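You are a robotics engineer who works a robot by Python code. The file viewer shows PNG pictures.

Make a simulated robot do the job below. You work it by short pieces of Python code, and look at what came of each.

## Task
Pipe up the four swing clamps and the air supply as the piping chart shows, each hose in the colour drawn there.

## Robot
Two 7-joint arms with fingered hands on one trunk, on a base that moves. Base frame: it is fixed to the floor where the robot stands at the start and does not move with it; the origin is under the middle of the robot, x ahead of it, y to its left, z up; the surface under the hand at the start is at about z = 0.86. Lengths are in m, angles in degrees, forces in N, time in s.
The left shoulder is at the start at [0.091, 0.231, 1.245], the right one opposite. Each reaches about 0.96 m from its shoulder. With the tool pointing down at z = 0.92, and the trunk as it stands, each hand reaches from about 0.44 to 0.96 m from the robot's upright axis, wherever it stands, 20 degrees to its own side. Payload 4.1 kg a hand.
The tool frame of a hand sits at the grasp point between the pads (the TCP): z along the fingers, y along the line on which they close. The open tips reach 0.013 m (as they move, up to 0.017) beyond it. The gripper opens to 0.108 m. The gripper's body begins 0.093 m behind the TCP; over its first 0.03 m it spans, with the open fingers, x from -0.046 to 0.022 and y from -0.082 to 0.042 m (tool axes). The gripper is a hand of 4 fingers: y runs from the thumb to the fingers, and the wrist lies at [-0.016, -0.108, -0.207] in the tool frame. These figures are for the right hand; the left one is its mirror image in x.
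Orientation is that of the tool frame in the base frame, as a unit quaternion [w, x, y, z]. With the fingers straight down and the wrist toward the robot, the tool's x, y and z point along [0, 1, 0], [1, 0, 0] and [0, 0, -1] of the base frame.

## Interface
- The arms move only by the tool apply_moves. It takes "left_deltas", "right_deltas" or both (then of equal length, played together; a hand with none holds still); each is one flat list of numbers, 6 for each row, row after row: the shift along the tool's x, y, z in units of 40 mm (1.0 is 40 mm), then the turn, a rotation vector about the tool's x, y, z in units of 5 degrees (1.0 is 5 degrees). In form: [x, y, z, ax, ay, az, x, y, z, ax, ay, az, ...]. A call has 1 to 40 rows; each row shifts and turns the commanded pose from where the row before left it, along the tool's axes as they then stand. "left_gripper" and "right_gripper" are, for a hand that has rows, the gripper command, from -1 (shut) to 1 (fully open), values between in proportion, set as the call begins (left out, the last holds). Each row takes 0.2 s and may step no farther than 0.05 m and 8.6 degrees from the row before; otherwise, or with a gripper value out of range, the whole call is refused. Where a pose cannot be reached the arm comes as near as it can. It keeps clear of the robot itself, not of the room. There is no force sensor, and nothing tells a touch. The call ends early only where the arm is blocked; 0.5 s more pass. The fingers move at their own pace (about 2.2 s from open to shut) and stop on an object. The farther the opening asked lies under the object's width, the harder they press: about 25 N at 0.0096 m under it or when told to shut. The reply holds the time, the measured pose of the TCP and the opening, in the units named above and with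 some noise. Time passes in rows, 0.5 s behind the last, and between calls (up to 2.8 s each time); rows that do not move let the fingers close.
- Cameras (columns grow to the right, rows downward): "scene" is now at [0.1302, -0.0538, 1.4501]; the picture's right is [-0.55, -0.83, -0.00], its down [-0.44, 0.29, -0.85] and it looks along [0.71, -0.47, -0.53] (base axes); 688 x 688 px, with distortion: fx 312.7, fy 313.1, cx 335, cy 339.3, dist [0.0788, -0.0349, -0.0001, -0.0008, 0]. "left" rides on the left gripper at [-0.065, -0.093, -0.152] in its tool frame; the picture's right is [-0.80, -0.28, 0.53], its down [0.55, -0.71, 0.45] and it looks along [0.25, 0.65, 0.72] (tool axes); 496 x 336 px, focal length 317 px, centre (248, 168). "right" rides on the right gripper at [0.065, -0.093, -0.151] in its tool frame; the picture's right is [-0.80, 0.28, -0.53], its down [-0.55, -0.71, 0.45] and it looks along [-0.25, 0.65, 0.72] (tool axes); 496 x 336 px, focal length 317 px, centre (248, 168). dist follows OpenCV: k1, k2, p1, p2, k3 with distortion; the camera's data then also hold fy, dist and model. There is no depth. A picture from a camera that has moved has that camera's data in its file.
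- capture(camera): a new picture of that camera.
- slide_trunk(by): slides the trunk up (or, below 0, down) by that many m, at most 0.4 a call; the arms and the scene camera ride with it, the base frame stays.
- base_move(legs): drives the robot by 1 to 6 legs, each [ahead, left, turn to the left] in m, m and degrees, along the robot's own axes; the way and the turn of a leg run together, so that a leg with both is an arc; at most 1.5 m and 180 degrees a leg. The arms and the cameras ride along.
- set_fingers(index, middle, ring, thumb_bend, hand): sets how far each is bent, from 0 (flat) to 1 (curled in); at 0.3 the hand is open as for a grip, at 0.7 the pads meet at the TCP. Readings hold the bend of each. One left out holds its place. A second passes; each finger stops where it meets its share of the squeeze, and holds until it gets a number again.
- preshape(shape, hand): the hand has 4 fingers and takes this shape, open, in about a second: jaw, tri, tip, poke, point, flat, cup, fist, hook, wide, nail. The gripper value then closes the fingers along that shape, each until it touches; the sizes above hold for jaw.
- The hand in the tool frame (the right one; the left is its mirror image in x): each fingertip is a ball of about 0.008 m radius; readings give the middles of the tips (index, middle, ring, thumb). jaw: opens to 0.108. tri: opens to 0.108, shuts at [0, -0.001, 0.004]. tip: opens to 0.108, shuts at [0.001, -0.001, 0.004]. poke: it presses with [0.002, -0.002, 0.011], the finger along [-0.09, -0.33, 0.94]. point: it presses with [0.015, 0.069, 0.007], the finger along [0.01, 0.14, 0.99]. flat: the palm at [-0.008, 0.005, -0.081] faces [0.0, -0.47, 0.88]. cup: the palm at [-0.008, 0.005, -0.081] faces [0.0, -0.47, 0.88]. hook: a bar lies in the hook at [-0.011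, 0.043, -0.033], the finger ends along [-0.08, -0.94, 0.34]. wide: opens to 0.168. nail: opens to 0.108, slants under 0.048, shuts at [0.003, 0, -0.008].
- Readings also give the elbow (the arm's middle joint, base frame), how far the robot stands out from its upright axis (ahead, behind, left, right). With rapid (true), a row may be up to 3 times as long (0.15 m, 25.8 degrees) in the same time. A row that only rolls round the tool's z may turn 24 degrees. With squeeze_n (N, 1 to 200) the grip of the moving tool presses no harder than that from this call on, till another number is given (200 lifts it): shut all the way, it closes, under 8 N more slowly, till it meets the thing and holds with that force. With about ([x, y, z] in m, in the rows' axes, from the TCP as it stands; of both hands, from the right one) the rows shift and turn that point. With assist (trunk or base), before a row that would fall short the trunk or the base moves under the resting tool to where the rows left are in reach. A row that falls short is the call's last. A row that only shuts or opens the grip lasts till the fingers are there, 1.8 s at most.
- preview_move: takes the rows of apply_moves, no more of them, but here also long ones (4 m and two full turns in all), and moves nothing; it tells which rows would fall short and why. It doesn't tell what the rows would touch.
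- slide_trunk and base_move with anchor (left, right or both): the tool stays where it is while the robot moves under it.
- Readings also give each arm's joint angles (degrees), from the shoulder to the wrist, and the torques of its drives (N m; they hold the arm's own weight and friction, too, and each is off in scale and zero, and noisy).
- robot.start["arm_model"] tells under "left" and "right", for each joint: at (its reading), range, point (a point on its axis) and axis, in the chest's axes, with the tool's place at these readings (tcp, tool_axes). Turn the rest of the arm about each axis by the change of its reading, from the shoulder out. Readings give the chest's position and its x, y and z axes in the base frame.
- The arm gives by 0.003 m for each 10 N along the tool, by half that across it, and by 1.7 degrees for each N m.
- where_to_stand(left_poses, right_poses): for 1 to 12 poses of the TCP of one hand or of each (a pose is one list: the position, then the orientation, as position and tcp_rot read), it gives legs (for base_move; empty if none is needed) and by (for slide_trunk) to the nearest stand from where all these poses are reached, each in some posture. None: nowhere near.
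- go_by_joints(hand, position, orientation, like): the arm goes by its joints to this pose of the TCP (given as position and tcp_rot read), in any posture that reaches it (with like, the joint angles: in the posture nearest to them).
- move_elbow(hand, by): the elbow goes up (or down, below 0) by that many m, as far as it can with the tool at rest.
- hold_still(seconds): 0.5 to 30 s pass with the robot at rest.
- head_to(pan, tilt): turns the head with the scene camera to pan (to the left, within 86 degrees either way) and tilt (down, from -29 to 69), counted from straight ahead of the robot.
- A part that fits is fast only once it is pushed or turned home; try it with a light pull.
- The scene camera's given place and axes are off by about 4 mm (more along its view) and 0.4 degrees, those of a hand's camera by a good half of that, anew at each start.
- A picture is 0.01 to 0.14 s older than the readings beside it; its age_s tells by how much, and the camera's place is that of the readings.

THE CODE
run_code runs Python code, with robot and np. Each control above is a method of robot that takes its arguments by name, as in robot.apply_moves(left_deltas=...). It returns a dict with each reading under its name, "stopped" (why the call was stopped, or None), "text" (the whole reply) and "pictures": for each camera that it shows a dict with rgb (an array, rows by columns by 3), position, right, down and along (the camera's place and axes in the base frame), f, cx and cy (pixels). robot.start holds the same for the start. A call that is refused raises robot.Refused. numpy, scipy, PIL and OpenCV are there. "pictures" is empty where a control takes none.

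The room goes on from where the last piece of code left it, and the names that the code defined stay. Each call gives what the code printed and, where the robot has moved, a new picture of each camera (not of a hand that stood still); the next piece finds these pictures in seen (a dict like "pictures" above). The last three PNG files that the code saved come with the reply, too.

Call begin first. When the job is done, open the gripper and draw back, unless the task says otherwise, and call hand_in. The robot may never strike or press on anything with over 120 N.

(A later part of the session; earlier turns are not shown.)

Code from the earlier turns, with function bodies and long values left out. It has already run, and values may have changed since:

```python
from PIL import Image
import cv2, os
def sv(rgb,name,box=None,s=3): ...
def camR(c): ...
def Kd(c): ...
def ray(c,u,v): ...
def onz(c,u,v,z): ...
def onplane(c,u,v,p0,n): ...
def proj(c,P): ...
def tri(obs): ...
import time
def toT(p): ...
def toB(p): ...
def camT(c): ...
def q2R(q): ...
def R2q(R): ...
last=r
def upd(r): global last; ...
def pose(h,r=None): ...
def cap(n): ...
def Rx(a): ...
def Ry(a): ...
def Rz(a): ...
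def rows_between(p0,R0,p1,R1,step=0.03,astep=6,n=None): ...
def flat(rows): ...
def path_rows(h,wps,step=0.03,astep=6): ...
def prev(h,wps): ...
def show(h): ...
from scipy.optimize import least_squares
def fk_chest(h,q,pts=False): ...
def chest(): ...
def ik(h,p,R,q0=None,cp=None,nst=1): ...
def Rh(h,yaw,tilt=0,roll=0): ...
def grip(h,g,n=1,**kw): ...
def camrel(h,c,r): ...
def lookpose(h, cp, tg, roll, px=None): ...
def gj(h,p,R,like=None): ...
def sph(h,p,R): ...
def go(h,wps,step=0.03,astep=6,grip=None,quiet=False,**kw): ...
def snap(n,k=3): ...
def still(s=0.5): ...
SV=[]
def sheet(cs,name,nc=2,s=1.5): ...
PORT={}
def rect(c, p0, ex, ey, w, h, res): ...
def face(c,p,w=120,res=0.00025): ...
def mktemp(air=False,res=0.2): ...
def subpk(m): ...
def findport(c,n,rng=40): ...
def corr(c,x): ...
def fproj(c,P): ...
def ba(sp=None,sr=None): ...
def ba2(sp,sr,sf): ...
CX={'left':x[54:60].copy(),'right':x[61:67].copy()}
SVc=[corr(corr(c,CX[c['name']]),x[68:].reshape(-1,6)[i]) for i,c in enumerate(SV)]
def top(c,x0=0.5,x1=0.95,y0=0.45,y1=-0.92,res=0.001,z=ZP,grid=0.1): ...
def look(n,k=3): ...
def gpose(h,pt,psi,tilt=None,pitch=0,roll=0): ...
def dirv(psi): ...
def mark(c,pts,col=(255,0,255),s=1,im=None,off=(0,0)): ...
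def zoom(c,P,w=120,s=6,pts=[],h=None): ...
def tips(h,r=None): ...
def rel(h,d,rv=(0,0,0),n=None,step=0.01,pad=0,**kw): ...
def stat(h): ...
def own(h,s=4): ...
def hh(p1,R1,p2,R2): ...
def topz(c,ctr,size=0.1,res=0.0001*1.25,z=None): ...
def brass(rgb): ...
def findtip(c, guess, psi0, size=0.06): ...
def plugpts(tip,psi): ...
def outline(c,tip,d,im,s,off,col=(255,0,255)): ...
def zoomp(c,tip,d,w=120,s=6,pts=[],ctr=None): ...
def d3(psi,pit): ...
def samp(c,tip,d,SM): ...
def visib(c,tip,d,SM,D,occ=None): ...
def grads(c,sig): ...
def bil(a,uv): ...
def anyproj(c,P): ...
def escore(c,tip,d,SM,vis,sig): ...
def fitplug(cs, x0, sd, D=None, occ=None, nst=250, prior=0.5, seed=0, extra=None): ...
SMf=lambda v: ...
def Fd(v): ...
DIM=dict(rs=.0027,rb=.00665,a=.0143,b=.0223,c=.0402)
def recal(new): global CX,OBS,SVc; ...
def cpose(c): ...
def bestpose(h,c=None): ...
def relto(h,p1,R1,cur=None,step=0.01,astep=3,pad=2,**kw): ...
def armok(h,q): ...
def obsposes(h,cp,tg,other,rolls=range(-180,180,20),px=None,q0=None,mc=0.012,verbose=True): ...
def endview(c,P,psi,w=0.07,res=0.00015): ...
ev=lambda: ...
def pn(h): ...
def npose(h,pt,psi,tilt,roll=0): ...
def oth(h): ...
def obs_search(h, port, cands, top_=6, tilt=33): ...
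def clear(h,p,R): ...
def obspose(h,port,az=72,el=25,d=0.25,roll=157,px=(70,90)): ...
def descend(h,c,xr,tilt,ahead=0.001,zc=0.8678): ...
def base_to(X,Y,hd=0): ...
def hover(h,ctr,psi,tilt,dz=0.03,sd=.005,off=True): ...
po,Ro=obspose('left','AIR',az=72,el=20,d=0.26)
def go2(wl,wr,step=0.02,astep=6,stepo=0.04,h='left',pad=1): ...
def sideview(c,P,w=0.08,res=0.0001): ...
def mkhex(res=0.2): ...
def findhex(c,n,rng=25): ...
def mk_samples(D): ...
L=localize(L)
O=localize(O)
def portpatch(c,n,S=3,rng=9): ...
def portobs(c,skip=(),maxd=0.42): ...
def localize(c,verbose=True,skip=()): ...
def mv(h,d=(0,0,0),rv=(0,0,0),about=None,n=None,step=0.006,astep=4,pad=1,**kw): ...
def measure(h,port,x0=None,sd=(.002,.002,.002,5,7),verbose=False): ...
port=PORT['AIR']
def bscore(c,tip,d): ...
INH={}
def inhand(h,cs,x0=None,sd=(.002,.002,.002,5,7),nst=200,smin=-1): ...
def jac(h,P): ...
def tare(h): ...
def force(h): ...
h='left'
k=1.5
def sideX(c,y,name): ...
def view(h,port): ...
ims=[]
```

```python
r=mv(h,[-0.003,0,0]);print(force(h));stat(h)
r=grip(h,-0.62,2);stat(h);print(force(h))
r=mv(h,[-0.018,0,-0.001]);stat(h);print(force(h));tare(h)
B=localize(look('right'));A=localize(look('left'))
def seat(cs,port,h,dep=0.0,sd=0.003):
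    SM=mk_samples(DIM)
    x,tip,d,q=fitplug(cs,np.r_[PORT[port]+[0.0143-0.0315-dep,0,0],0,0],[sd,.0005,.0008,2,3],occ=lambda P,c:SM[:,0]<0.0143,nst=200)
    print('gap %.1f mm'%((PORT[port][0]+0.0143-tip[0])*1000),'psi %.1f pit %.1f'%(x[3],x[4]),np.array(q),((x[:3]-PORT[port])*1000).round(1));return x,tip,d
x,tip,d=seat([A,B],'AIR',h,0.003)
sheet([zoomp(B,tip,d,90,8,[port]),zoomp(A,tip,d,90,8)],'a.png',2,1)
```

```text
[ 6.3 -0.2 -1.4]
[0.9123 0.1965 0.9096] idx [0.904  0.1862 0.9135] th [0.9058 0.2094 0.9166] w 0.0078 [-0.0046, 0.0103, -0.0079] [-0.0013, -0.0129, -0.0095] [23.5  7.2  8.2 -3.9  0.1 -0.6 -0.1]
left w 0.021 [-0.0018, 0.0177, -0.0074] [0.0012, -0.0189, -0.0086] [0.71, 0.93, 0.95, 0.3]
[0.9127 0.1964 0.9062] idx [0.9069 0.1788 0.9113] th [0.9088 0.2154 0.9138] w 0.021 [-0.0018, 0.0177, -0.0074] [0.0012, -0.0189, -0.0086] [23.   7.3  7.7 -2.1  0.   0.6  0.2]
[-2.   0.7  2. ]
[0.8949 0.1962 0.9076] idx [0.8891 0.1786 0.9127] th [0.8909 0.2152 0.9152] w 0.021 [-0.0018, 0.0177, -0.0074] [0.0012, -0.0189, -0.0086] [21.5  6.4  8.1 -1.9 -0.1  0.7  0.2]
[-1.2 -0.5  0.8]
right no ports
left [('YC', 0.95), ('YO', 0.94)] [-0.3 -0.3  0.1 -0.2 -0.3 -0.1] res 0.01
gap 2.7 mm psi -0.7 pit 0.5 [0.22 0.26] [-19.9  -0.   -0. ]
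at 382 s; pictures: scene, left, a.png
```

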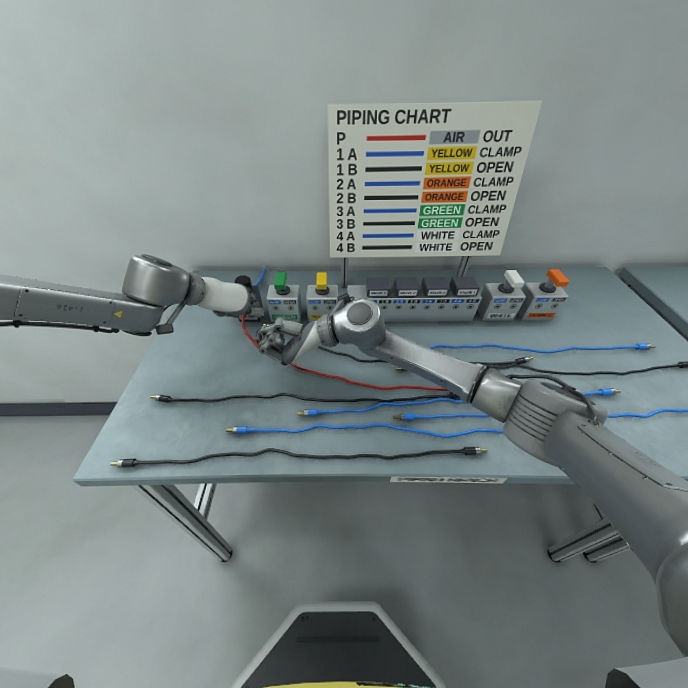

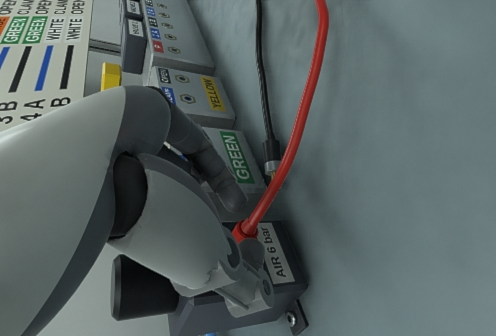

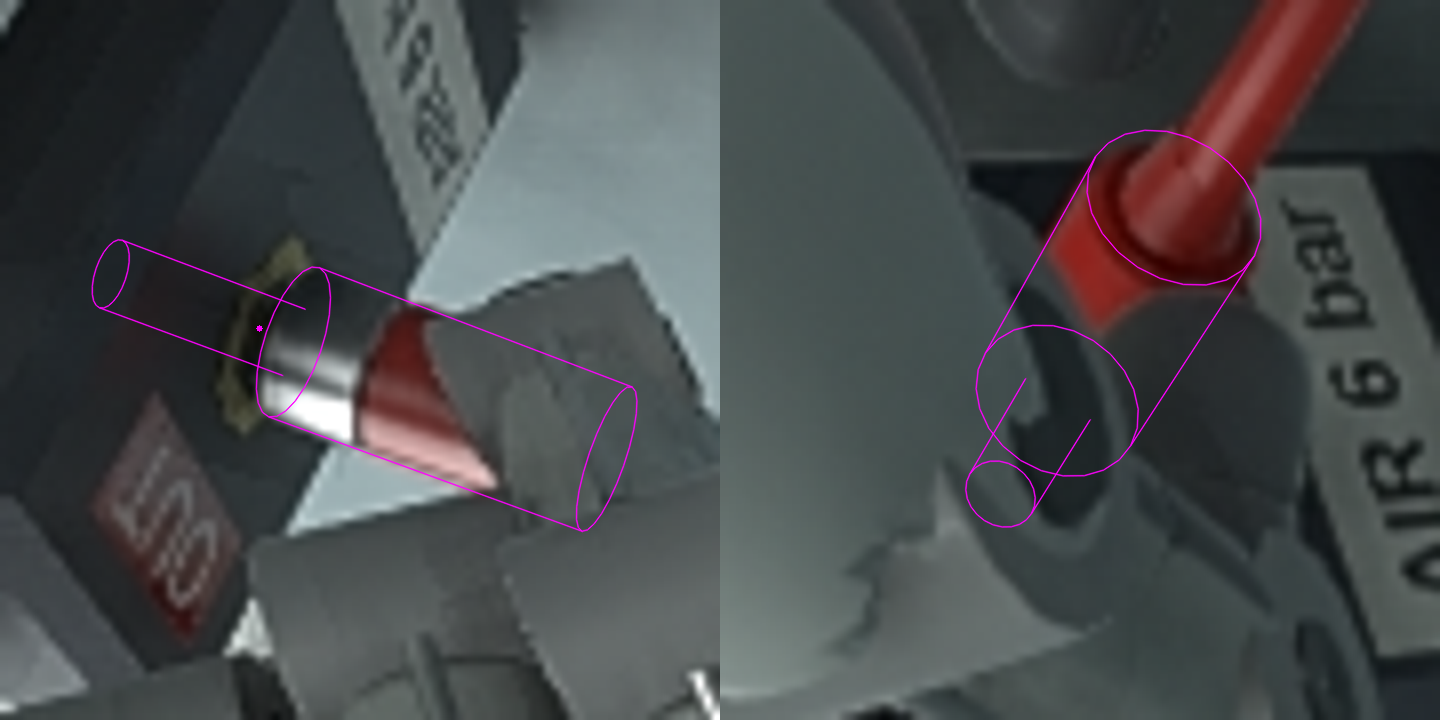

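```python
def side(h,port,res=0.00008,n=600):
    B=look(oth(h),3);return rect(B,port+[-.012,0,.0],[1,0,0],[0,0,-1],n,int(n*.66),res)
ims=[]
r=mv(h,[-0.007,0.0003,-0.0022]);tare(h);ims.append(side(h,port))
r=grip(h,-1,3,squeeze_n=20);stat(h);print(force(h));ims.append(side(h,port))
for i in range(6):
    r=mv(h,[0.0025,0,0]);F=force(h);print(F);stat(h);ims.append(side(h,port))
    if F[0]>24: break
sheet(ims,'a.png',3,0.9)
```

```text
left w 0.0011 [-0.0042, 0.004, -0.0092] [-0.0015, -0.014, -0.0094] [0.74, 0.97, 0.99, 0.27]
[0.8887 0.197  0.9039] idx [0.88  0.193 0.909] th [0.8821 0.211  0.9106] w 0.0011 [-0.0042, 0.004, -0.0092] [-0.0015, -0.014, -0.0094] [22.6  6.1  8.5 -1.3 -0.2  0.6  0.1]
[ 2.7 -2.1 -1.1]
[ 6.8 -2.4 -0.2]
[0.8889 0.1972 0.9038] idx [0.8802 0.1932 0.9089] th [0.8823 0.2112 0.9105] w 0.0012 [-0.0042, 0.004, -0.0092] [-0.0015, -0.014, -0.0094] [24.   6.9  9.9 -2.6 -0.1  0.1 -0.1]
[14.7 -5.   0.3]
[0.8886 0.1966 0.9051] idx [0.8799 0.1926 0.9102] th [0.882  0.2107 0.9119] w 0.0018 [-0.0042, 0.004, -0.0092] [-0.0015, -0.014, -0.0094] [27.5  6.2 12.2 -4.4  0.  -0.5 -0.4]
[18.2 -5.8 -0. ]
[0.8927 0.1967 0.9033] idx [0.884  0.1927 0.9085] th [0.886  0.2107 0.9101] w 0.0026 [-0.0042, 0.004, -0.0092] [-0.0015, -0.014, -0.0094] [28.3  6.  13.  -5.6  0.2 -0.8 -0.5]
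[17.8 -2.   0.7]
[0.8933 0.1967 0.9036] idx [0.8851 0.1937 0.9084] th [0.8867 0.2108 0.9103] w 0.0031 [-0.004, 0.003, -0.0086] [-0.0015, -0.014, -0.0094] [28.8  8.1 12.2 -6.9  0.4 -1.5 -0.5]
[25.  -3.1  0.2]
[0.8937 0.1963 0.9035] idx [0.8854 0.1934 0.9083] th [0.8871 0.2104 0.9102] w 0.0037 [-0.004, 0.003, -0.0086] [-0.0015, -0.014, -0.0094] [30.4  8.2 14.  -8.9  0.6 -2.3 -0.8]
at 390 s; pictures: scene, left, a.png
```

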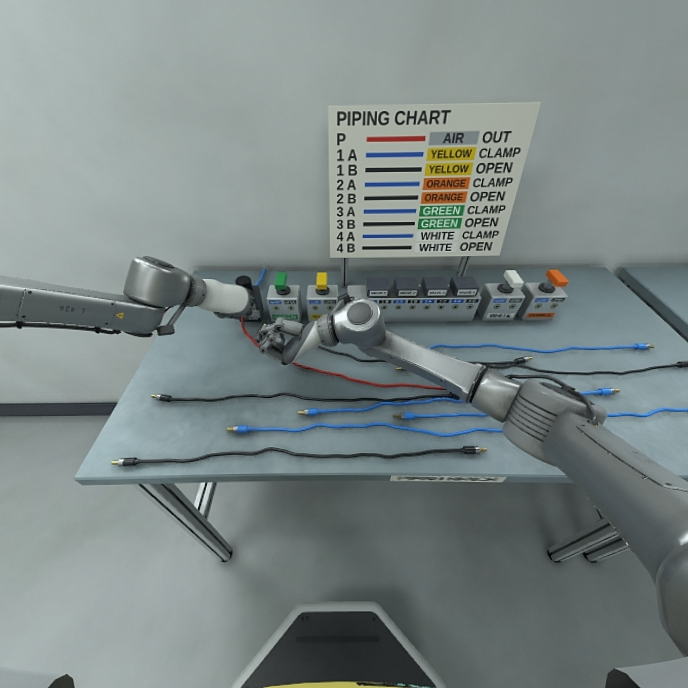

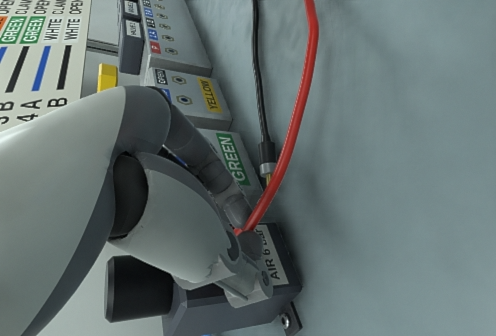

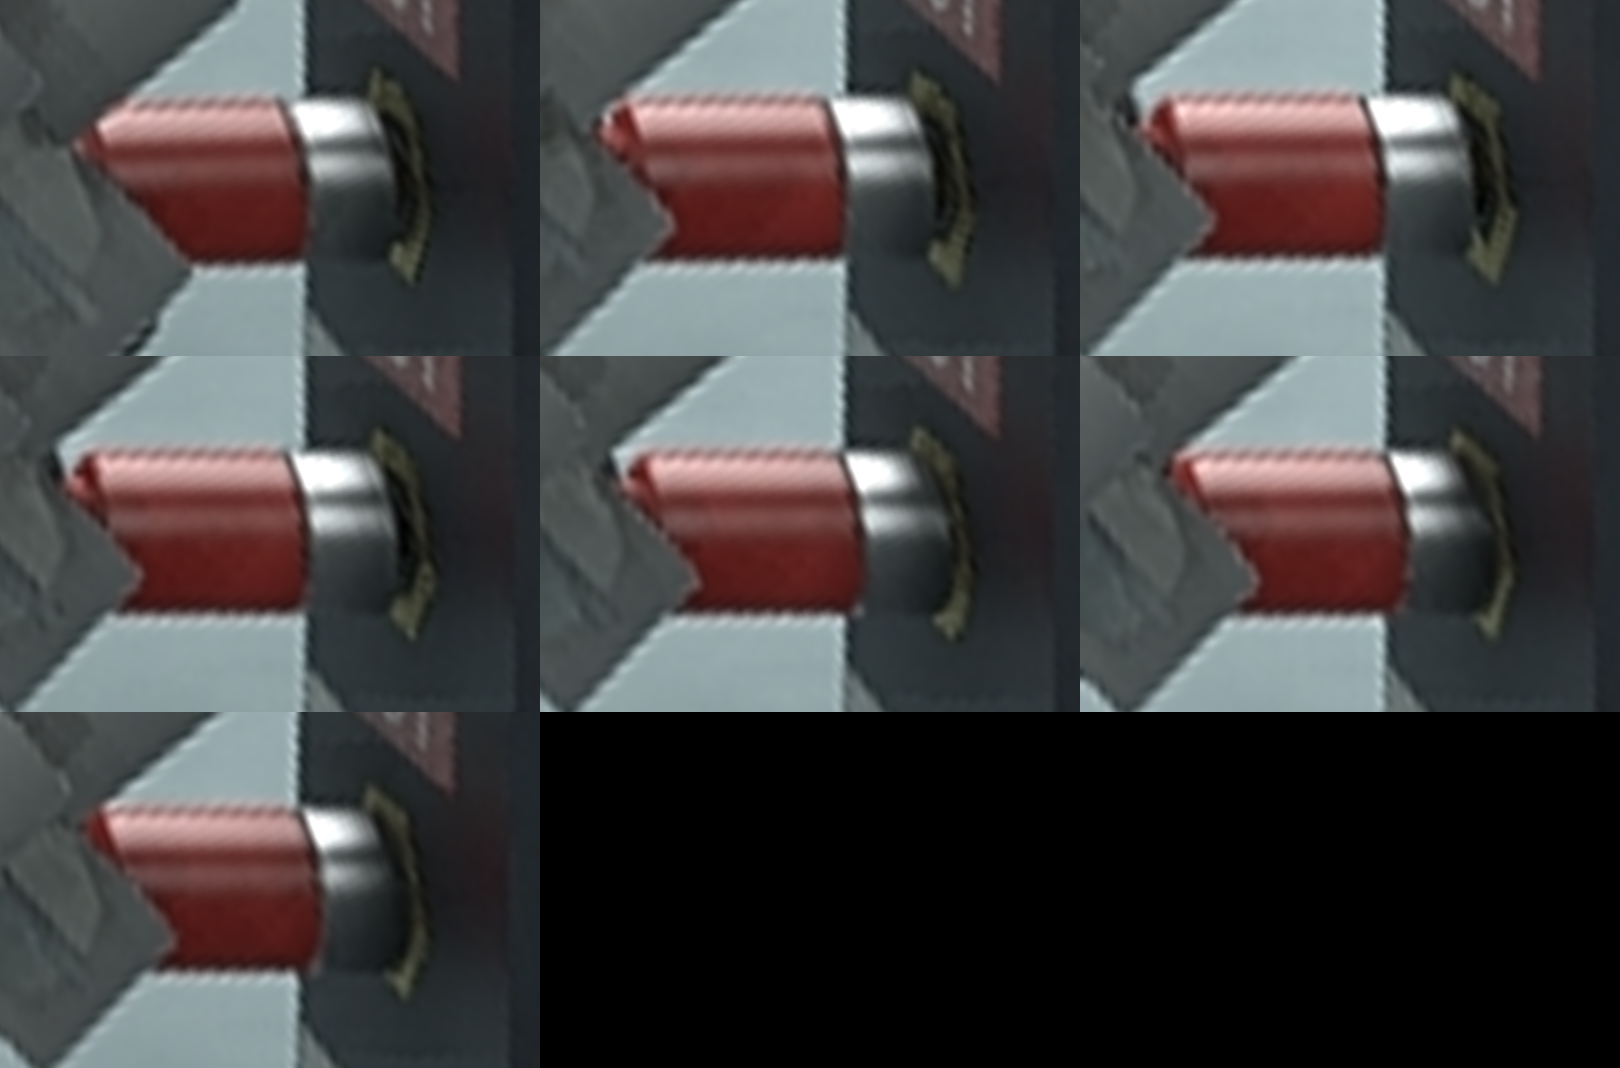

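```python
ims=[]
r=mv(h,[-0.008,0,0]);print(force(h));ims.append(side(h,port))
r=mv(h,[-0.003,0,0]);print(force(h));ims.append(side(h,port))
r=mv(h,[-0.002,0,0]);print(force(h));ims.append(side(h,port));stat(h)
r=grip(h,-0.6,2,squeeze_n=5)
r=mv(h,[-0.015,0,0.04],step=0.012);ims.append(side(h,port))
r=go(h,[([0.80,0.25,1.02],Rh('left',60,30))])
still();ims.append(side(h,port));sheet(ims,'a.png',3,0.9)
CAL=[snap('right'),snap('left')]
r=go('right',[(po+[-0.02,-0.3,0.12],Ro)],step=0.04);still()
S=look('scene');Image.fromarray(top(S)).save('b.png')
```

```text
[ 5.6 -1.4  0.7]
[-1.1 -1.3 -0.6]
[-2.6 -0.8 -0.9]
[0.8886 0.1962 0.9037] idx [0.8803 0.1932 0.9084] th [0.8829 0.2107 0.9099] w 0.0003 [-0.004, 0.003, -0.0086] [-0.001, -0.0145, -0.0084] [20.5  6.7  6.9 -0.  -0.3  1.2  0.3]
left w 0.023 [-0.0025, 0.0183, -0.0079] [-0.0003, -0.0197, -0.0094] [0.7, 0.93, 0.95, 0.29]
left p [0.8004 0.2493 1.0202] x [0.746 0.502 0.437] y [ 0.434 -0.865  0.252] z [ 0.504  0.001 -0.863] w 0.023 q [78.0, 85.9, -100.8, 118.1, 15.1, -8.4, 45.7] elb [0.404 0.546 1.297]
right p [ 0.7555 -0.1577  1.093 ] x [ 0.97  -0.084 -0.228] y [-0.187  0.343 -0.92 ] z [0.156 0.935 0.317] w 0.0 q [38.4, 57.0, -39.0, 91.2, -43.8, 59.6, -64.1] elb [ 0.441 -0.555  1.078]
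at 400 s; pictures: scene, right, left, a.png, b.png
```

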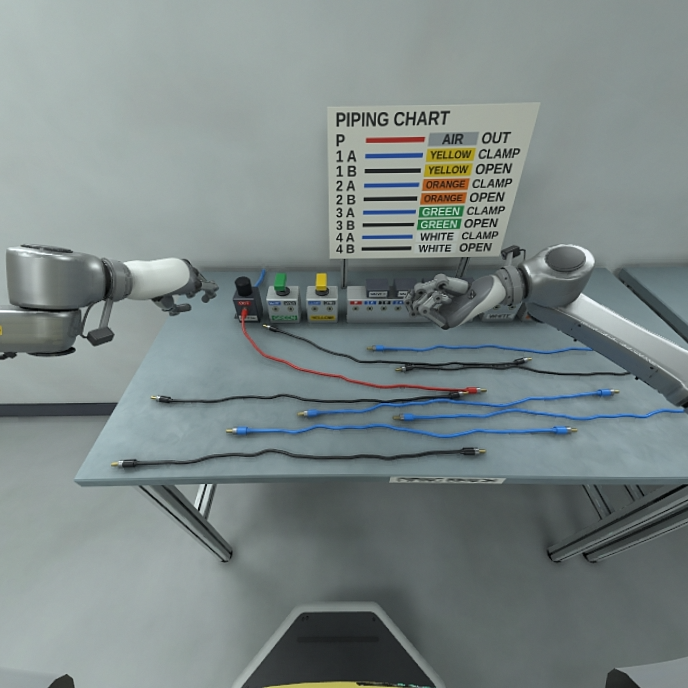

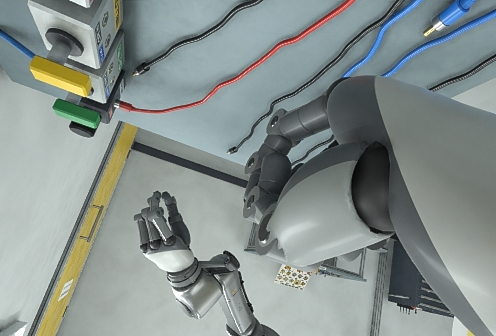

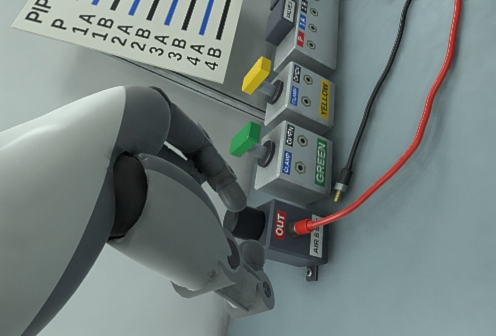

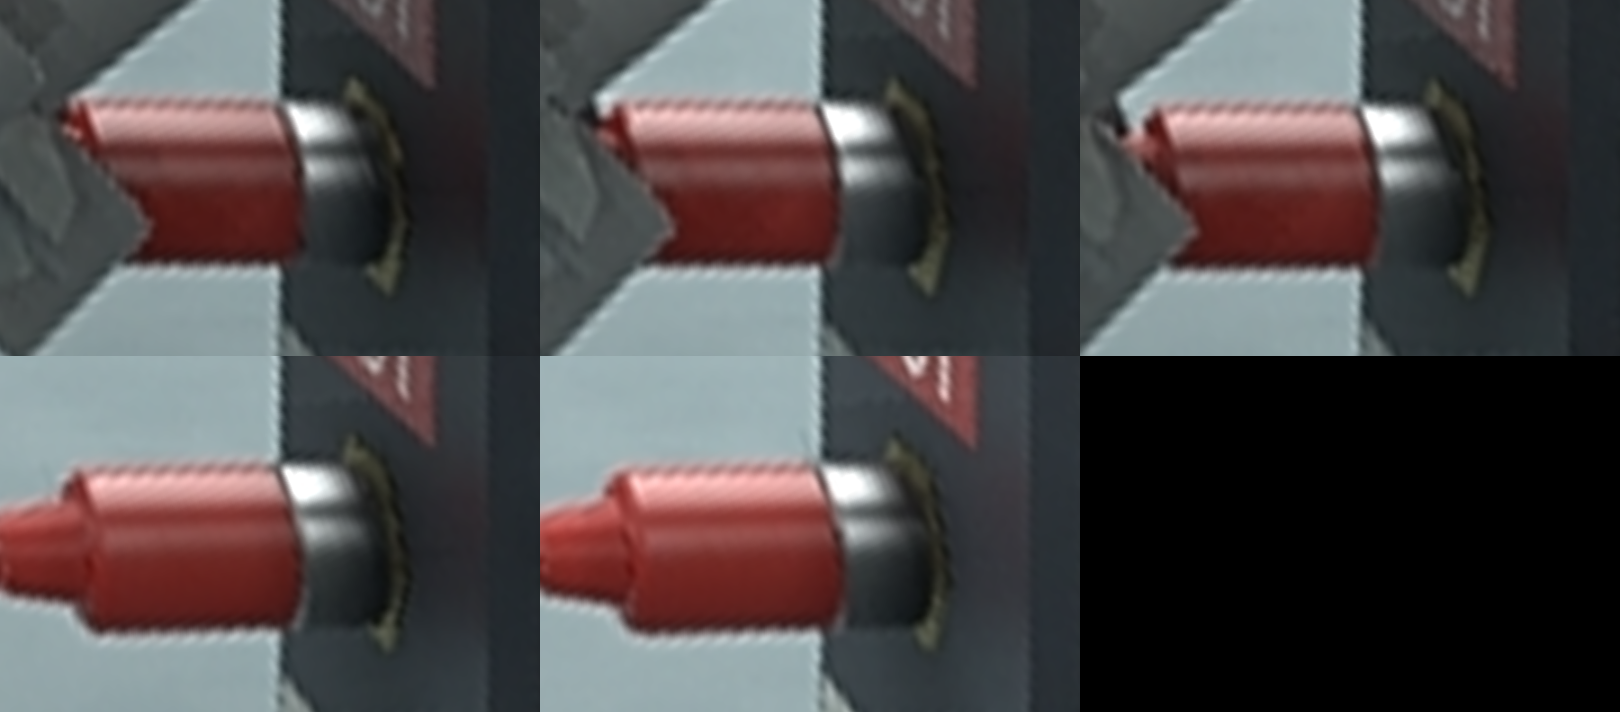

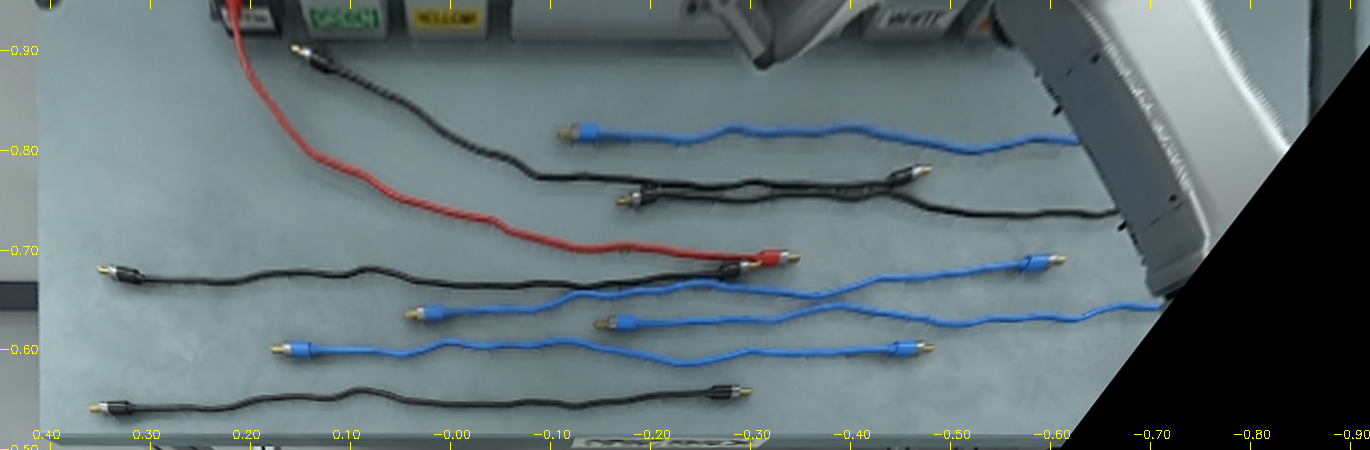

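```python
def faceX(y): return 0.9187+(y+0.0)*0.003
RES=0.00025;Y0=0.24;Z0=0.945
ys=Y0-np.arange(int(0.86/RES))*RES;zs=Z0-np.arange(int(0.085/RES))*RES
YY,ZZ=np.meshgrid(ys,zs);PW=np.stack([faceX(YY),YY,ZZ],-1)
print([(n,round((PORT[n][0]-faceX(PORT[n][1]))*1000,2)) for n in PORT])
HM={}
for h_ in('left','right'):
    g=np.array([c['rgb'].astype(np.float32).mean(2) for c in SV if c['name']==h_])
    m=np.zeros((336,496),np.uint8)
    pts=np.array([(0,120),(125,80),(170,85),(240,135),(275,200),(285,280),(280,330),(0,336)])
    if h_=='right': pts=np.c_[496-pts[:,0],pts[:,1]-8]
    cv2.fillPoly(m,[pts.astype(np.int32)],1);HM[h_]=m
stack=[];wts=[]
for c in SVc[:18]:
    q=(PW-c['position'])@camR(c);uv=(q[...,:2]/q[...,2:]*c['f']+np.array([c['cx'],c['cy']])).astype(np.float32)
    im=cv2.remap(c['rgb'],uv[...,0],uv[...,1],cv2.INTER_CUBIC).astype(np.float32)
    ok=cv2.remap((1-HM[c['name']]).astype(np.float32),uv[...,0],uv[...,1],cv2.INTER_LINEAR)*(q[...,2]>0.05)
    v=PW-c['position'];dd=np.linalg.norm(v,axis=2)
    ok=cv2.GaussianBlur(cv2.erode((ok>.99).astype(np.float32),np.ones((21,21))),(0,0),5)
    stack.append(im);wts.append(ok*((v[...,0]/dd)/dd/4)**8)
W=np.array(wts)[...,None];MOS=((np.array(stack)*W).sum(0)/(W.sum(0)+1e-12)).astype(np.float32)
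m8=np.clip(MOS,0,255).astype(np.uint8);n=m8.shape[1]//2
Image.fromarray(np.vstack([m8[:,:n],m8[:,n:2*n]])).save('a.png')
```

```text
[('P', np.float64(-0.04)), ('1A', np.float64(-0.0)), ('1B', np.float64(0.02)), ('2A', np.float64(0.05)), ('2B', np.float64(0.06)), ('3A', np.float64(0.02)), ('3B', np.float64(0.02)), ('4A', np.float64(0.07)), ('4B', np.float64(-0.0)), ('AIR', np.float64(0.08)), ('GC', np.float64(0.0)), ('GO', np.float64(-0.07)), ('YC', np.float64(-0.13)), ('YO', np.float64(-0.09)), ('WC', np.float64(-0.01)), ('WO', np.float64(0.01)), ('OC', np.float64(-0.04)), ('OO', np.float64(0.16))]
at 400 s; pictures: a.png
```

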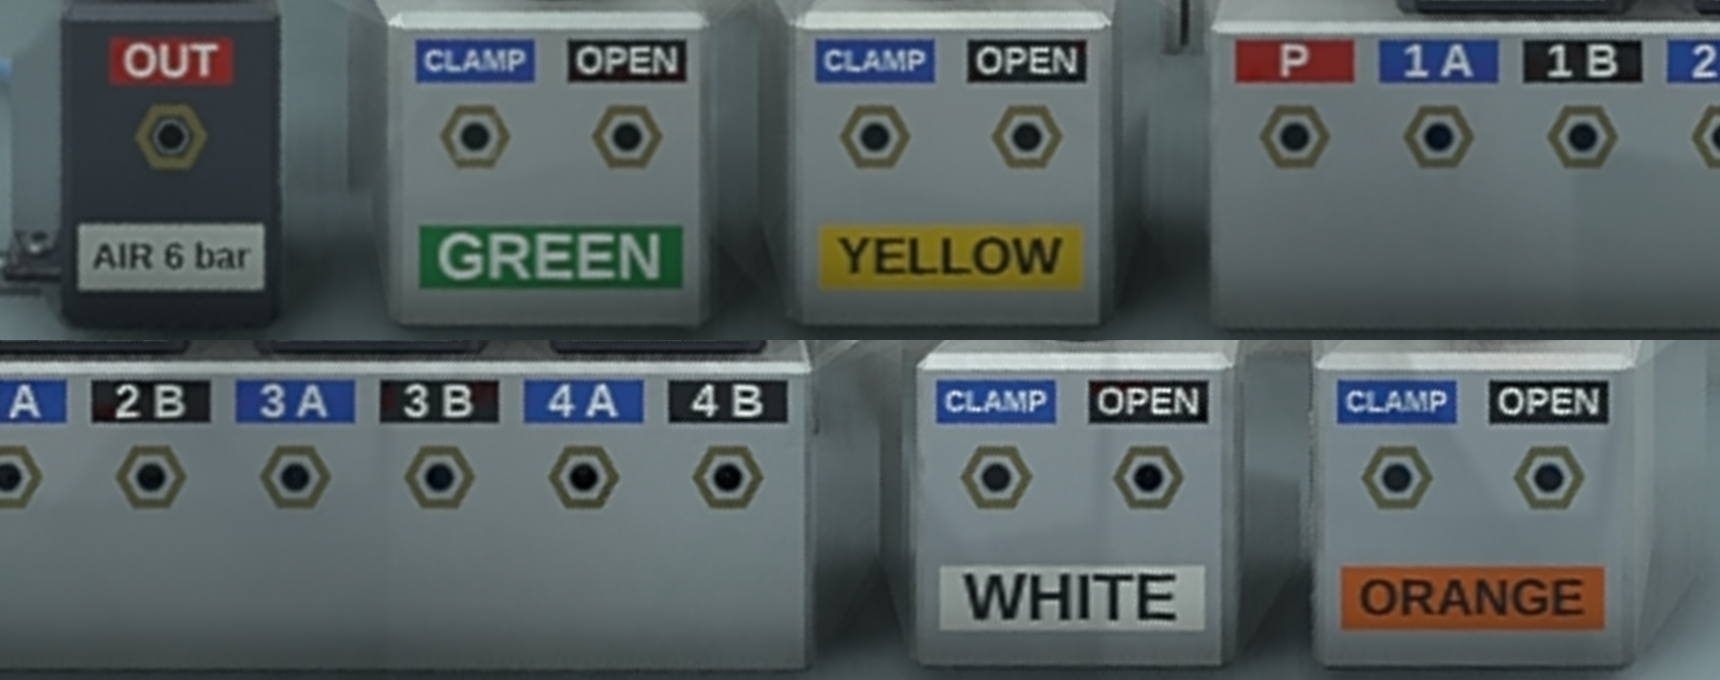

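```python
LAB={}
for n in PORT: LAB['L'+n]=(PORT[n]+[0,0,.0188],.0172,.0075)
for n,c_ in(('G',(PORT['GC']+PORT['GO'])/2),('Y',(PORT['YC']+PORT['YO'])/2),('W',(PORT['WC']+PORT['WO'])/2),('O',(PORT['OC']+PORT['OO'])/2)):
    LAB['N'+n+'l']=(c_+[0,.019,-.030],.017,.011);LAB['N'+n+'r']=(c_+[0,-.019,-.030],.017,.011)
LAB['NA']=(PORT['AIR']+[0,0,-.030],.025,.011)
def feat(a):
    lum=a.mean(2,keepdims=True);return (lum+(a-lum)*1.5).astype(np.float32)
def labpatch(c,n,S=3,rng=7):
    p,wy,wz=LAB[n];uv=fproj(c,p);H,W=c['rgb'].shape[:2]
    if np.dot(p-c['position'],c['along'])<0.03: return None
    cor=fproj(c,p+np.array([[0,a,b] for a in(-wy,wy) for b in(-wz,wz)]))
    if cor.min()<-3 or cor[:,0].max()>W+3 or cor[:,1].max()>H+3: return None
    hw=np.ceil(np.abs(cor-uv).max(0)).astype(int)
    U,V=np.meshgrid(uv[0]+np.arange(-hw[0]*S,hw[0]*S+1)/S,uv[1]+np.arange(-hw[1]*S,hw[1]*S+1)/S)
    D=np.stack([(U-c['cx'])/c['f'],(V-c['cy'])/c['f'],np.ones_like(U)],-1)@camR(c).T
    Q=c['position']+D*((p[0]-c['position'][0])/D[...,:1])
    mask=((np.abs(Q[...,1]-p[1])<wy)&(np.abs(Q[...,2]-p[2])<wz)).astype(np.float32)
    if mask.sum()<100*S*S*0.6: return None
    T=cv2.GaussianBlur(feat(cv2.remap(MOS,((Y0-Q[...,1])/RES).astype(np.float32),((Z0-Q[...,2])/RES).astype(np.float32),cv2.INTER_LINEAR,borderMode=cv2.BORDER_REPLICATE)),(0,0),.5*S)
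    U,V=np.meshgrid(uv[0]+np.arange(-(hw[0]+rng)*S,(hw[0]+rng)*S+1)/S,uv[1]+np.arange(-(hw[1]+rng)*S,(hw[1]+rng)*S+1)/S)
    a=cv2.GaussianBlur(feat(cv2.remap(c['rgb'],U.astype(np.float32),V.astype(np.float32),cv2.INTER_CUBIC,borderMode=cv2.BORDER_REPLICATE).astype(np.float32)),(0,0),.3*S)
    m=np.nan_to_num(cv2.matchTemplate(a,T,cv2.TM_CCOEFF_NORMED,mask=np.repeat(mask[...,None],3,2)),nan=0,posinf=0,neginf=0);i,j,s=subpk(m)
    return uv+np.array([i/S-rng,j/S-rng]),s
USED={'AIR'}
def allobs(c,skip=(),maxd=0.40):
    o=[(a[0],PORT[a[0]],a[1],a[2],a[3]) for a in portobs(c,tuple(skip)+tuple(USED),maxd)]
    for n in LAB:
        v=LAB[n][0]-c['position']
        if np.linalg.norm(v)>maxd or v[0]/np.linalg.norm(v)<0.12: continue
        f=labpatch(c,n)
        if f and f[1]>0.75:o.append((n,LAB[n][0],f[0],f[1],.15 if f[1]>.9 else .4))
    return o
def localize(c,verbose=True,skip=()):
    o=allobs(c,skip)
    if not o:
        if verbose:print(c['name'],'no landmarks')
        return c
    P=np.array([a[1] for a in o]);U=np.array([a[2] for a in o]);sg=np.array([a[4] for a in o])[:,None]
    x0=np.zeros(6)
    for loss in('soft_l1','cauchy'):
        s=least_squares(lambda x:np.r_[((fproj(corr(c,x),P)-U)/sg).ravel(),x[:3]/.0012,x[3:]/.0025],x0,x_scale=1e-3,loss=loss,f_scale=2);x0=s.x
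    d=corr(c,s.x);e=np.linalg.norm(fproj(d,P)-U,axis=1);d['obs']=[a for a,b in zip(o,e) if b<0.8];d['dx']=s.x
    if verbose:print(c['name'],[(a[0],round(float(a[3]),2),round(float(b),1)) for a,b in zip(o,e)],(s.x*1000).round(1))
    return d
t0=time.time()
for c in (L,O,A,B,m[4],m[5],corr(CAL[0],CX['right']),corr(CAL[1],CX['left'])): localize(c)
print(time.time()-t0)
```

```text
left [('NYl', 0.79, 0.2), ('NYr', 0.96, 0.0)] [-0.   0.4 -0.  -0.4  0.   0. ]
right [('LAIR', 0.87, 0.1)] [-1.9 -1.2 -1.2  1.1 -1.9  0.3]
left [('YC', 0.95, 0.1), ('YO', 0.94, 0.0), ('LYO', 0.92, 0.1), ('NGl', 0.91, 0.0), ('NGr', 0.96, 0.1), ('NYl', 0.97, 0.2), ('NYr', 0.96, 0.2)] [ 0.3 -0.  -1.6 -1.5 -0.1  0.6]
right [('LAIR', 0.76, 0.3), ('NA', 0.82, 0.3)] [-0.6 -0.3 -0.3 -0.2 -0.7  0.6]
Traceback (most recent call last):
  File "code67", line 47, in <module>
    for c in (L,O,A,B,m[4],m[5],corr(CAL[0],CX['right']),corr(CAL[1],CX['left'])): localize(c)
                                                                                   ~~~~~~~~^^^
  File "code67", line 35, in localize
    o=allobs(c,skip)
  File "code67", line 27, in allobs
    o=[(a[0],PORT[a[0]],a[1],a[2],a[3]) for a in portobs(c,tuple(skip)+tuple(USED),maxd)]
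                                                 ~~~~~~~^^^^^^^^^^^^^^^^^^^^^^^^^^^^^^^^
  File "code55", line 21, in portobs
    v=PORT[n]-c['position']
              ~^^^^^^^^^^^^
IndexError: only integers, slices (`:`), ellipsis (`...`), numpy.newaxis (`None`) and integer or boolean arrays are valid indices
at 400 s; pictures: none, as the robot has not moved
```

```python
T0=12
def base_to(X,Y,hd=0):
    x,y,a=last['robot x, y, heading'];b=toT([x,y,0]);a=a+20.9
    d=Rz(-a)@np.array([X-b[0],Y-b[1],0]);legs=[[float(d[0]),float(d[1]),0]]
    if abs(hd-a)>2: legs.append([0,0,float(hd-a)])
    r=upd(robot.base_move(legs=legs));x,y,a=r['robot x, y, heading'];print('base',toT([x,y,0])[:2],round(a+20.9,1));return r
def baseY(): x,y,a=last['robot x, y, heading'];return toT([x,y,0])[1]
def sgn(h): return 1 if h=='left' else -1
QN=[50,70,-65,115,20,-45,55]
def home(h,z=1.04,dy=0.28,X=0.76):
    p=np.array([X,baseY()+sgn(h)*dy,z]);R=Rh(h,25,15);p0,R0=pose(h)
    if p0[2]<z-0.03: go(h,[(np.r_[min(p0[0],0.84),p0[1],z-0.02],R0)],step=0.04,quiet=True)
    gj(h,p,R,like=ik(h,p,R,q0=QN)[1])
def nail(h,g=-0.58):
    if last[h+'_shape']!='nail': upd(robot.preshape(shape='nail',hand=h))
    grip(h,g,2,squeeze_n=5)
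home('right');home('left');r=base_to(0.146,-0.32);nail('right');still()
S=look('scene');Image.fromarray(top(S)).save('b.png')
c,xr=hover('right',[0.7725,-0.452],-72,T0)
```

```text
right p [ 0.7607 -0.3133  1.0393] x [-0.409  0.906 -0.111] y [0.875 0.424 0.233] z [ 0.258 -0.002 -0.966] w 0.0 q [49.2, 83.4, -58.2, 132.0, 38.5, -47.1, 54.3] elb [ 0.381 -0.626  1.232]
left p [0.7604 0.2469 1.0402] x [0.408 0.906 0.111] y [ 0.874 -0.423  0.237] z [ 0.262  0.    -0.965] w 0.023 q [51.5, 83.8, -60.8, 132.1, 37.7, -46.5, 55.7] elb [0.383 0.558 1.236]
base [ 0.1421 -0.3255] 0.3
right w 0.0231 [0.0015, 0.0185, -0.0066] [-0.0004, -0.0198, -0.009] [0.7, 0.93, 0.95, 0.3]
right p [ 0.7663 -0.4709  0.89  ] x [-0.302  0.931 -0.207] y [ 0.951  0.308 -0.002] z [ 0.062 -0.197 -0.978] w 0.0229 q [55.7, 51.2, -74.8, 120.2, 27.0, -76.2, 65.7] elb [ 0.516 -0.791  1.111]
[  0.7727  -0.4523   0.868  -74.6088   0.    ] [np.float64(0.39)]
at 415 s; pictures: scene, right, left, b.png, a.png
```

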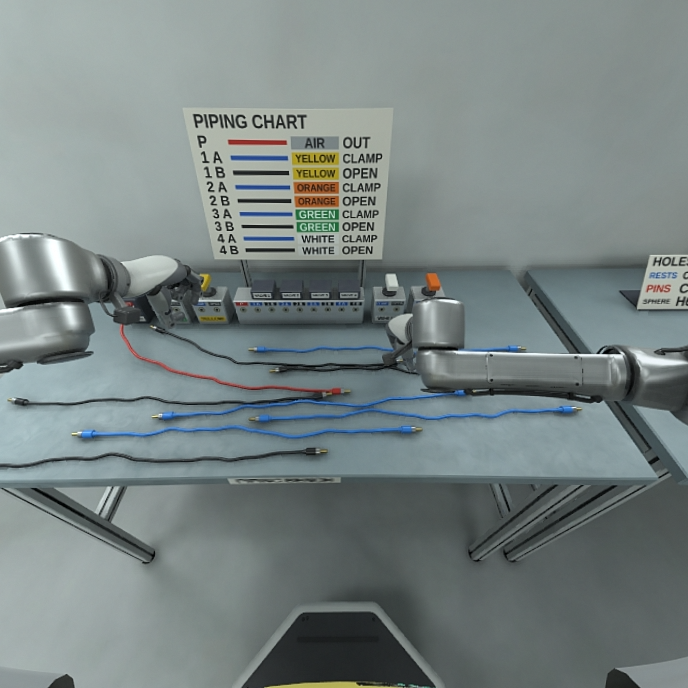

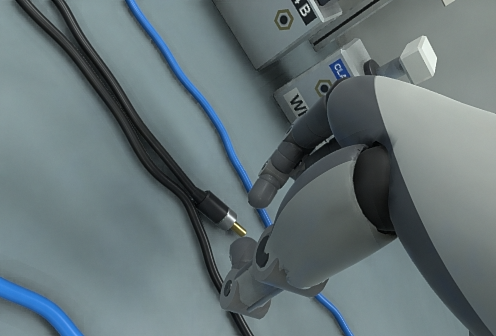

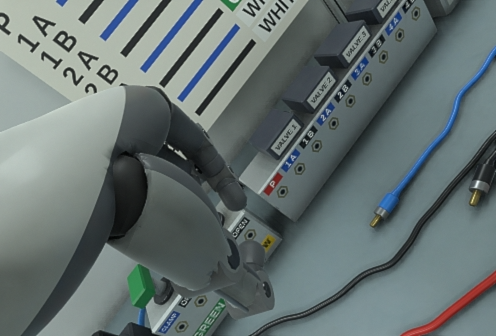

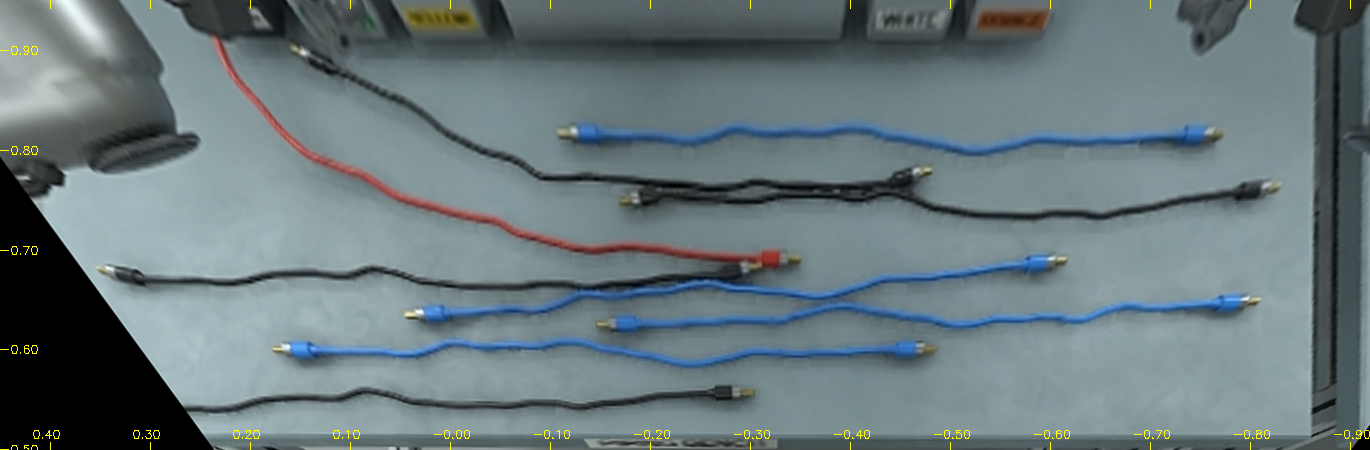

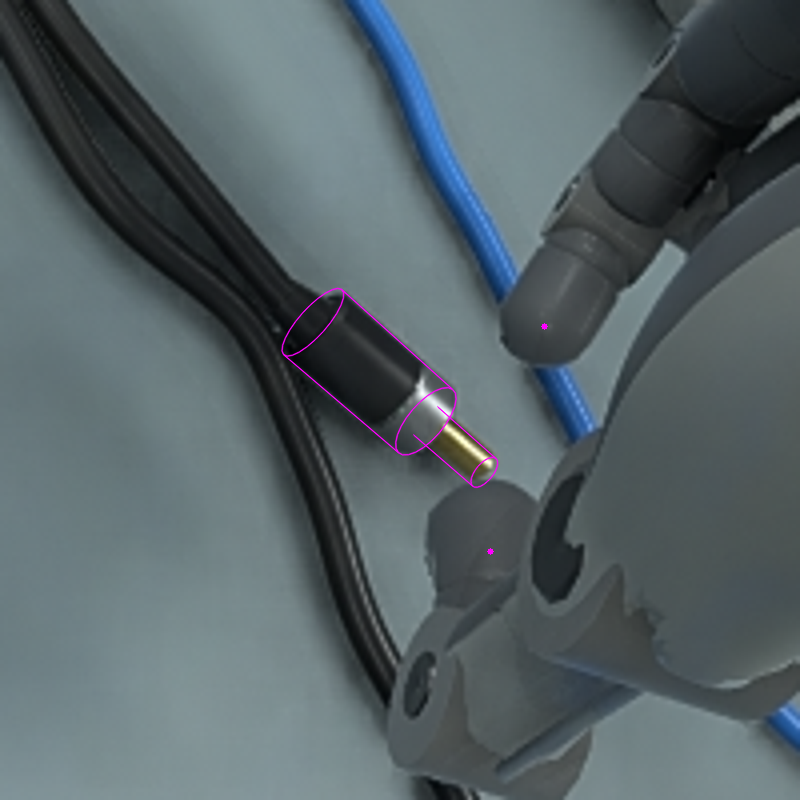

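```python
def grasp(h,c,xr,tilt=None,ahead=0.0,lat=0.0,zc=0.8675,sq=25,lift=0.016,zp=0.0):
    tilt=T0 if tilt is None else tilt
    psi=xr[3];side_=Rz(psi)@np.array([0,-sgn(h),0])  # toward index
    off=dirv(psi)*ahead+side_*lat
    pt=xr[:3]+off
    p,R=npose(h,[pt[0],pt[1],0.885+zp],psi,tilt);pc,Rc=cpose(c)
    relto(h,p,R,(pc,Rc),step=0.01,pad=1)
    c=look(h,2);SM=mk_samples(DIM)
    x2,tip,d,q=fitplug([c],xr,[.0015,.0015,0,1.5,0],nst=60,occ=lambda P,c:SM[:,0]<0.018);print('refit',((x2-xr)[:3]*1000).round(1),q)
    ims=[own(h,3)];tare(h)
    pc,Rc=cpose(c);pb,Rb=bestpose(h,c);pc[2]=pb[2]
    pt=(x2[:3]+xr[:3])/2+off
    p,R=npose(h,[pt[0],pt[1],zc+zp],psi,tilt);relto(h,p,R,(pc,Rb),step=0.005);F=force(h);print('F',F,sum(tips(h))/2)
    for i in range(2):
        if F[2]<-2.5: break
        rel(h,[0,0,-0.0013],pad=2);F=force(h);print('F',F,sum(tips(h))/2)
    ims.append(own(h,3))
    grip(h,-1,5,squeeze_n=5);ims.append(own(h,3))
    upd(robot.apply_moves(**{h+'_deltas':[0.]*6,h+'_gripper':-1},squeeze_n=sq));stat(h)
    if lift: rel(h,[0,0,lift],step=0.008);stat(h)
    ims.append(own(h,3));INH.pop(h,None)
    return ims
def putdown(h,wps,g=-0.55):
    # wps: (x,y,z,psi)
    r=go(h,[npose(h,w[:3],w[3],T0) for w in wps],step=0.03);print('w',last[h+'_grip_width'])
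    w=wps[-1];r=go(h,[npose(h,[w[0],w[1],0.8715],w[3],T0)],step=0.008,quiet=True)
    grip(h,g,2,squeeze_n=5);rel(h,[0,0,0.05],step=0.02)
ims=grasp('right',c,xr,ahead=0.009,lat=0.003,sq=12);sheet(ims,'a.png',4,1)
```

```text
refit [ 0.2 -0.4  0. ] [np.float64(0.44)]
F [-0.6  1.9 -8.4] [ 0.7798 -0.4626  0.8698]
right w 0.0104 [0.0033, 0.0053, -0.0082] [0.0002, -0.0194, -0.0096] [0.74, 0.99, 1.0, 0.3]
[ 0.7795 -0.4651  0.8629] idx [ 0.7831 -0.4578  0.8698] th [ 0.7601 -0.4672  0.8732] w 0.0101 [0.0046, 0.0053, -0.0081] [0.0009, -0.0194, -0.0106] [16.   7.5  5.4  1.8 -0.   0.3 -0.2]
[ 0.7796 -0.4643  0.8747] idx [ 0.7825 -0.4573  0.8817] th [ 0.7615 -0.4659  0.8828] w 0.0084 [0.0044, 0.0045, -0.0081] [0.0014, -0.018, -0.0085] [19.1  8.1  8.4  2.2 -1.2 -0.1 -0.2]
at 422 s; pictures: scene, right, a.png
```

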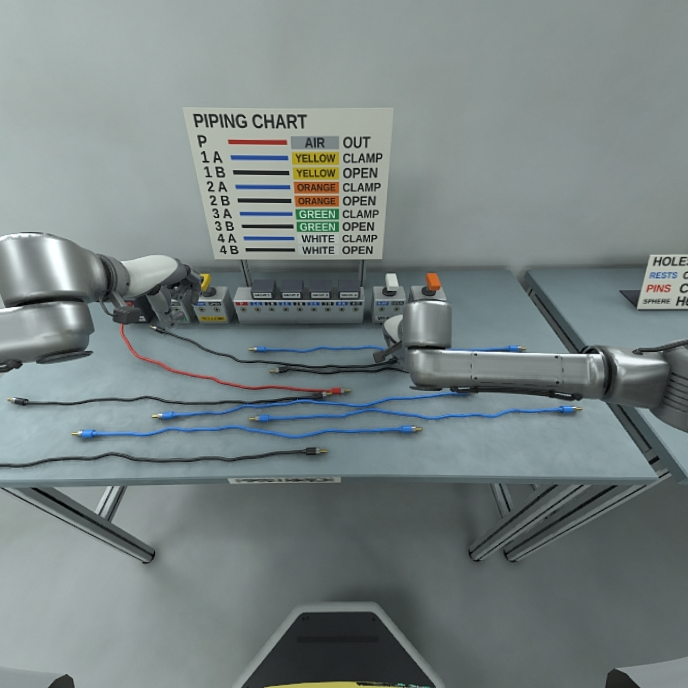

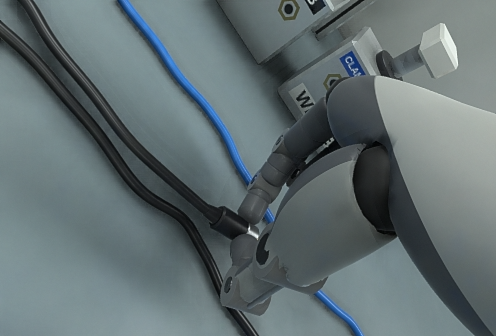

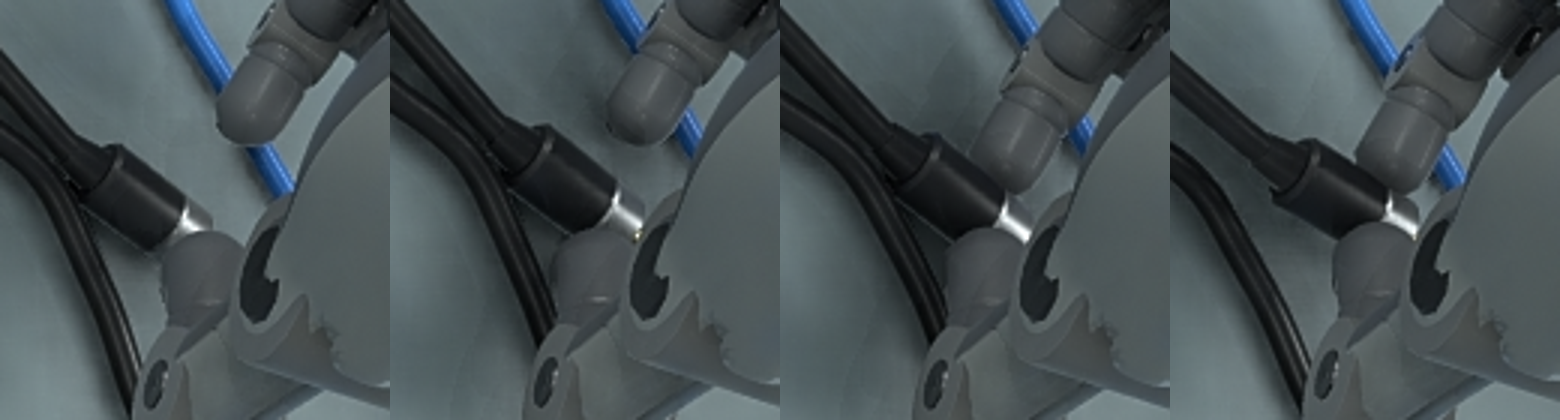

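```python
putdown('right',[(0.785,-0.56,0.885,-85),(0.792,-0.775,0.885,-88)])
r=go('right',[([0.76,-0.72,1.0],Rh('right',10,12))]);still()
S=look('scene');Image.fromarray(top(S)).save('b.png')
```

```text
right p [ 0.7934 -0.7785  0.8758] x [-0.038  0.979 -0.201] y [0.999 0.04  0.007] z [ 0.015 -0.201 -0.98 ] w 0.0088 q [44.4, 77.8, -69.4, 107.0, 34.2, -48.4, 59.1] elb [ 0.389 -0.903  1.187]
w 0.0088
right w 0.0262 [0.0019, 0.0208, -0.008] [0.0001, -0.0204, -0.0084] [0.7, 0.93, 0.95, 0.3]
right p [ 0.7609 -0.7203  1.0003] x [-0.17   0.985 -0.035] y [0.965 0.173 0.198] z [ 0.201  0.    -0.979] w 0.0252 q [41.4, 91.8, -59.8, 124.2, 35.7, -37.7, 64.1] elb [ 0.328 -0.929  1.256]
at 431 s; pictures: scene, right, b.png
```

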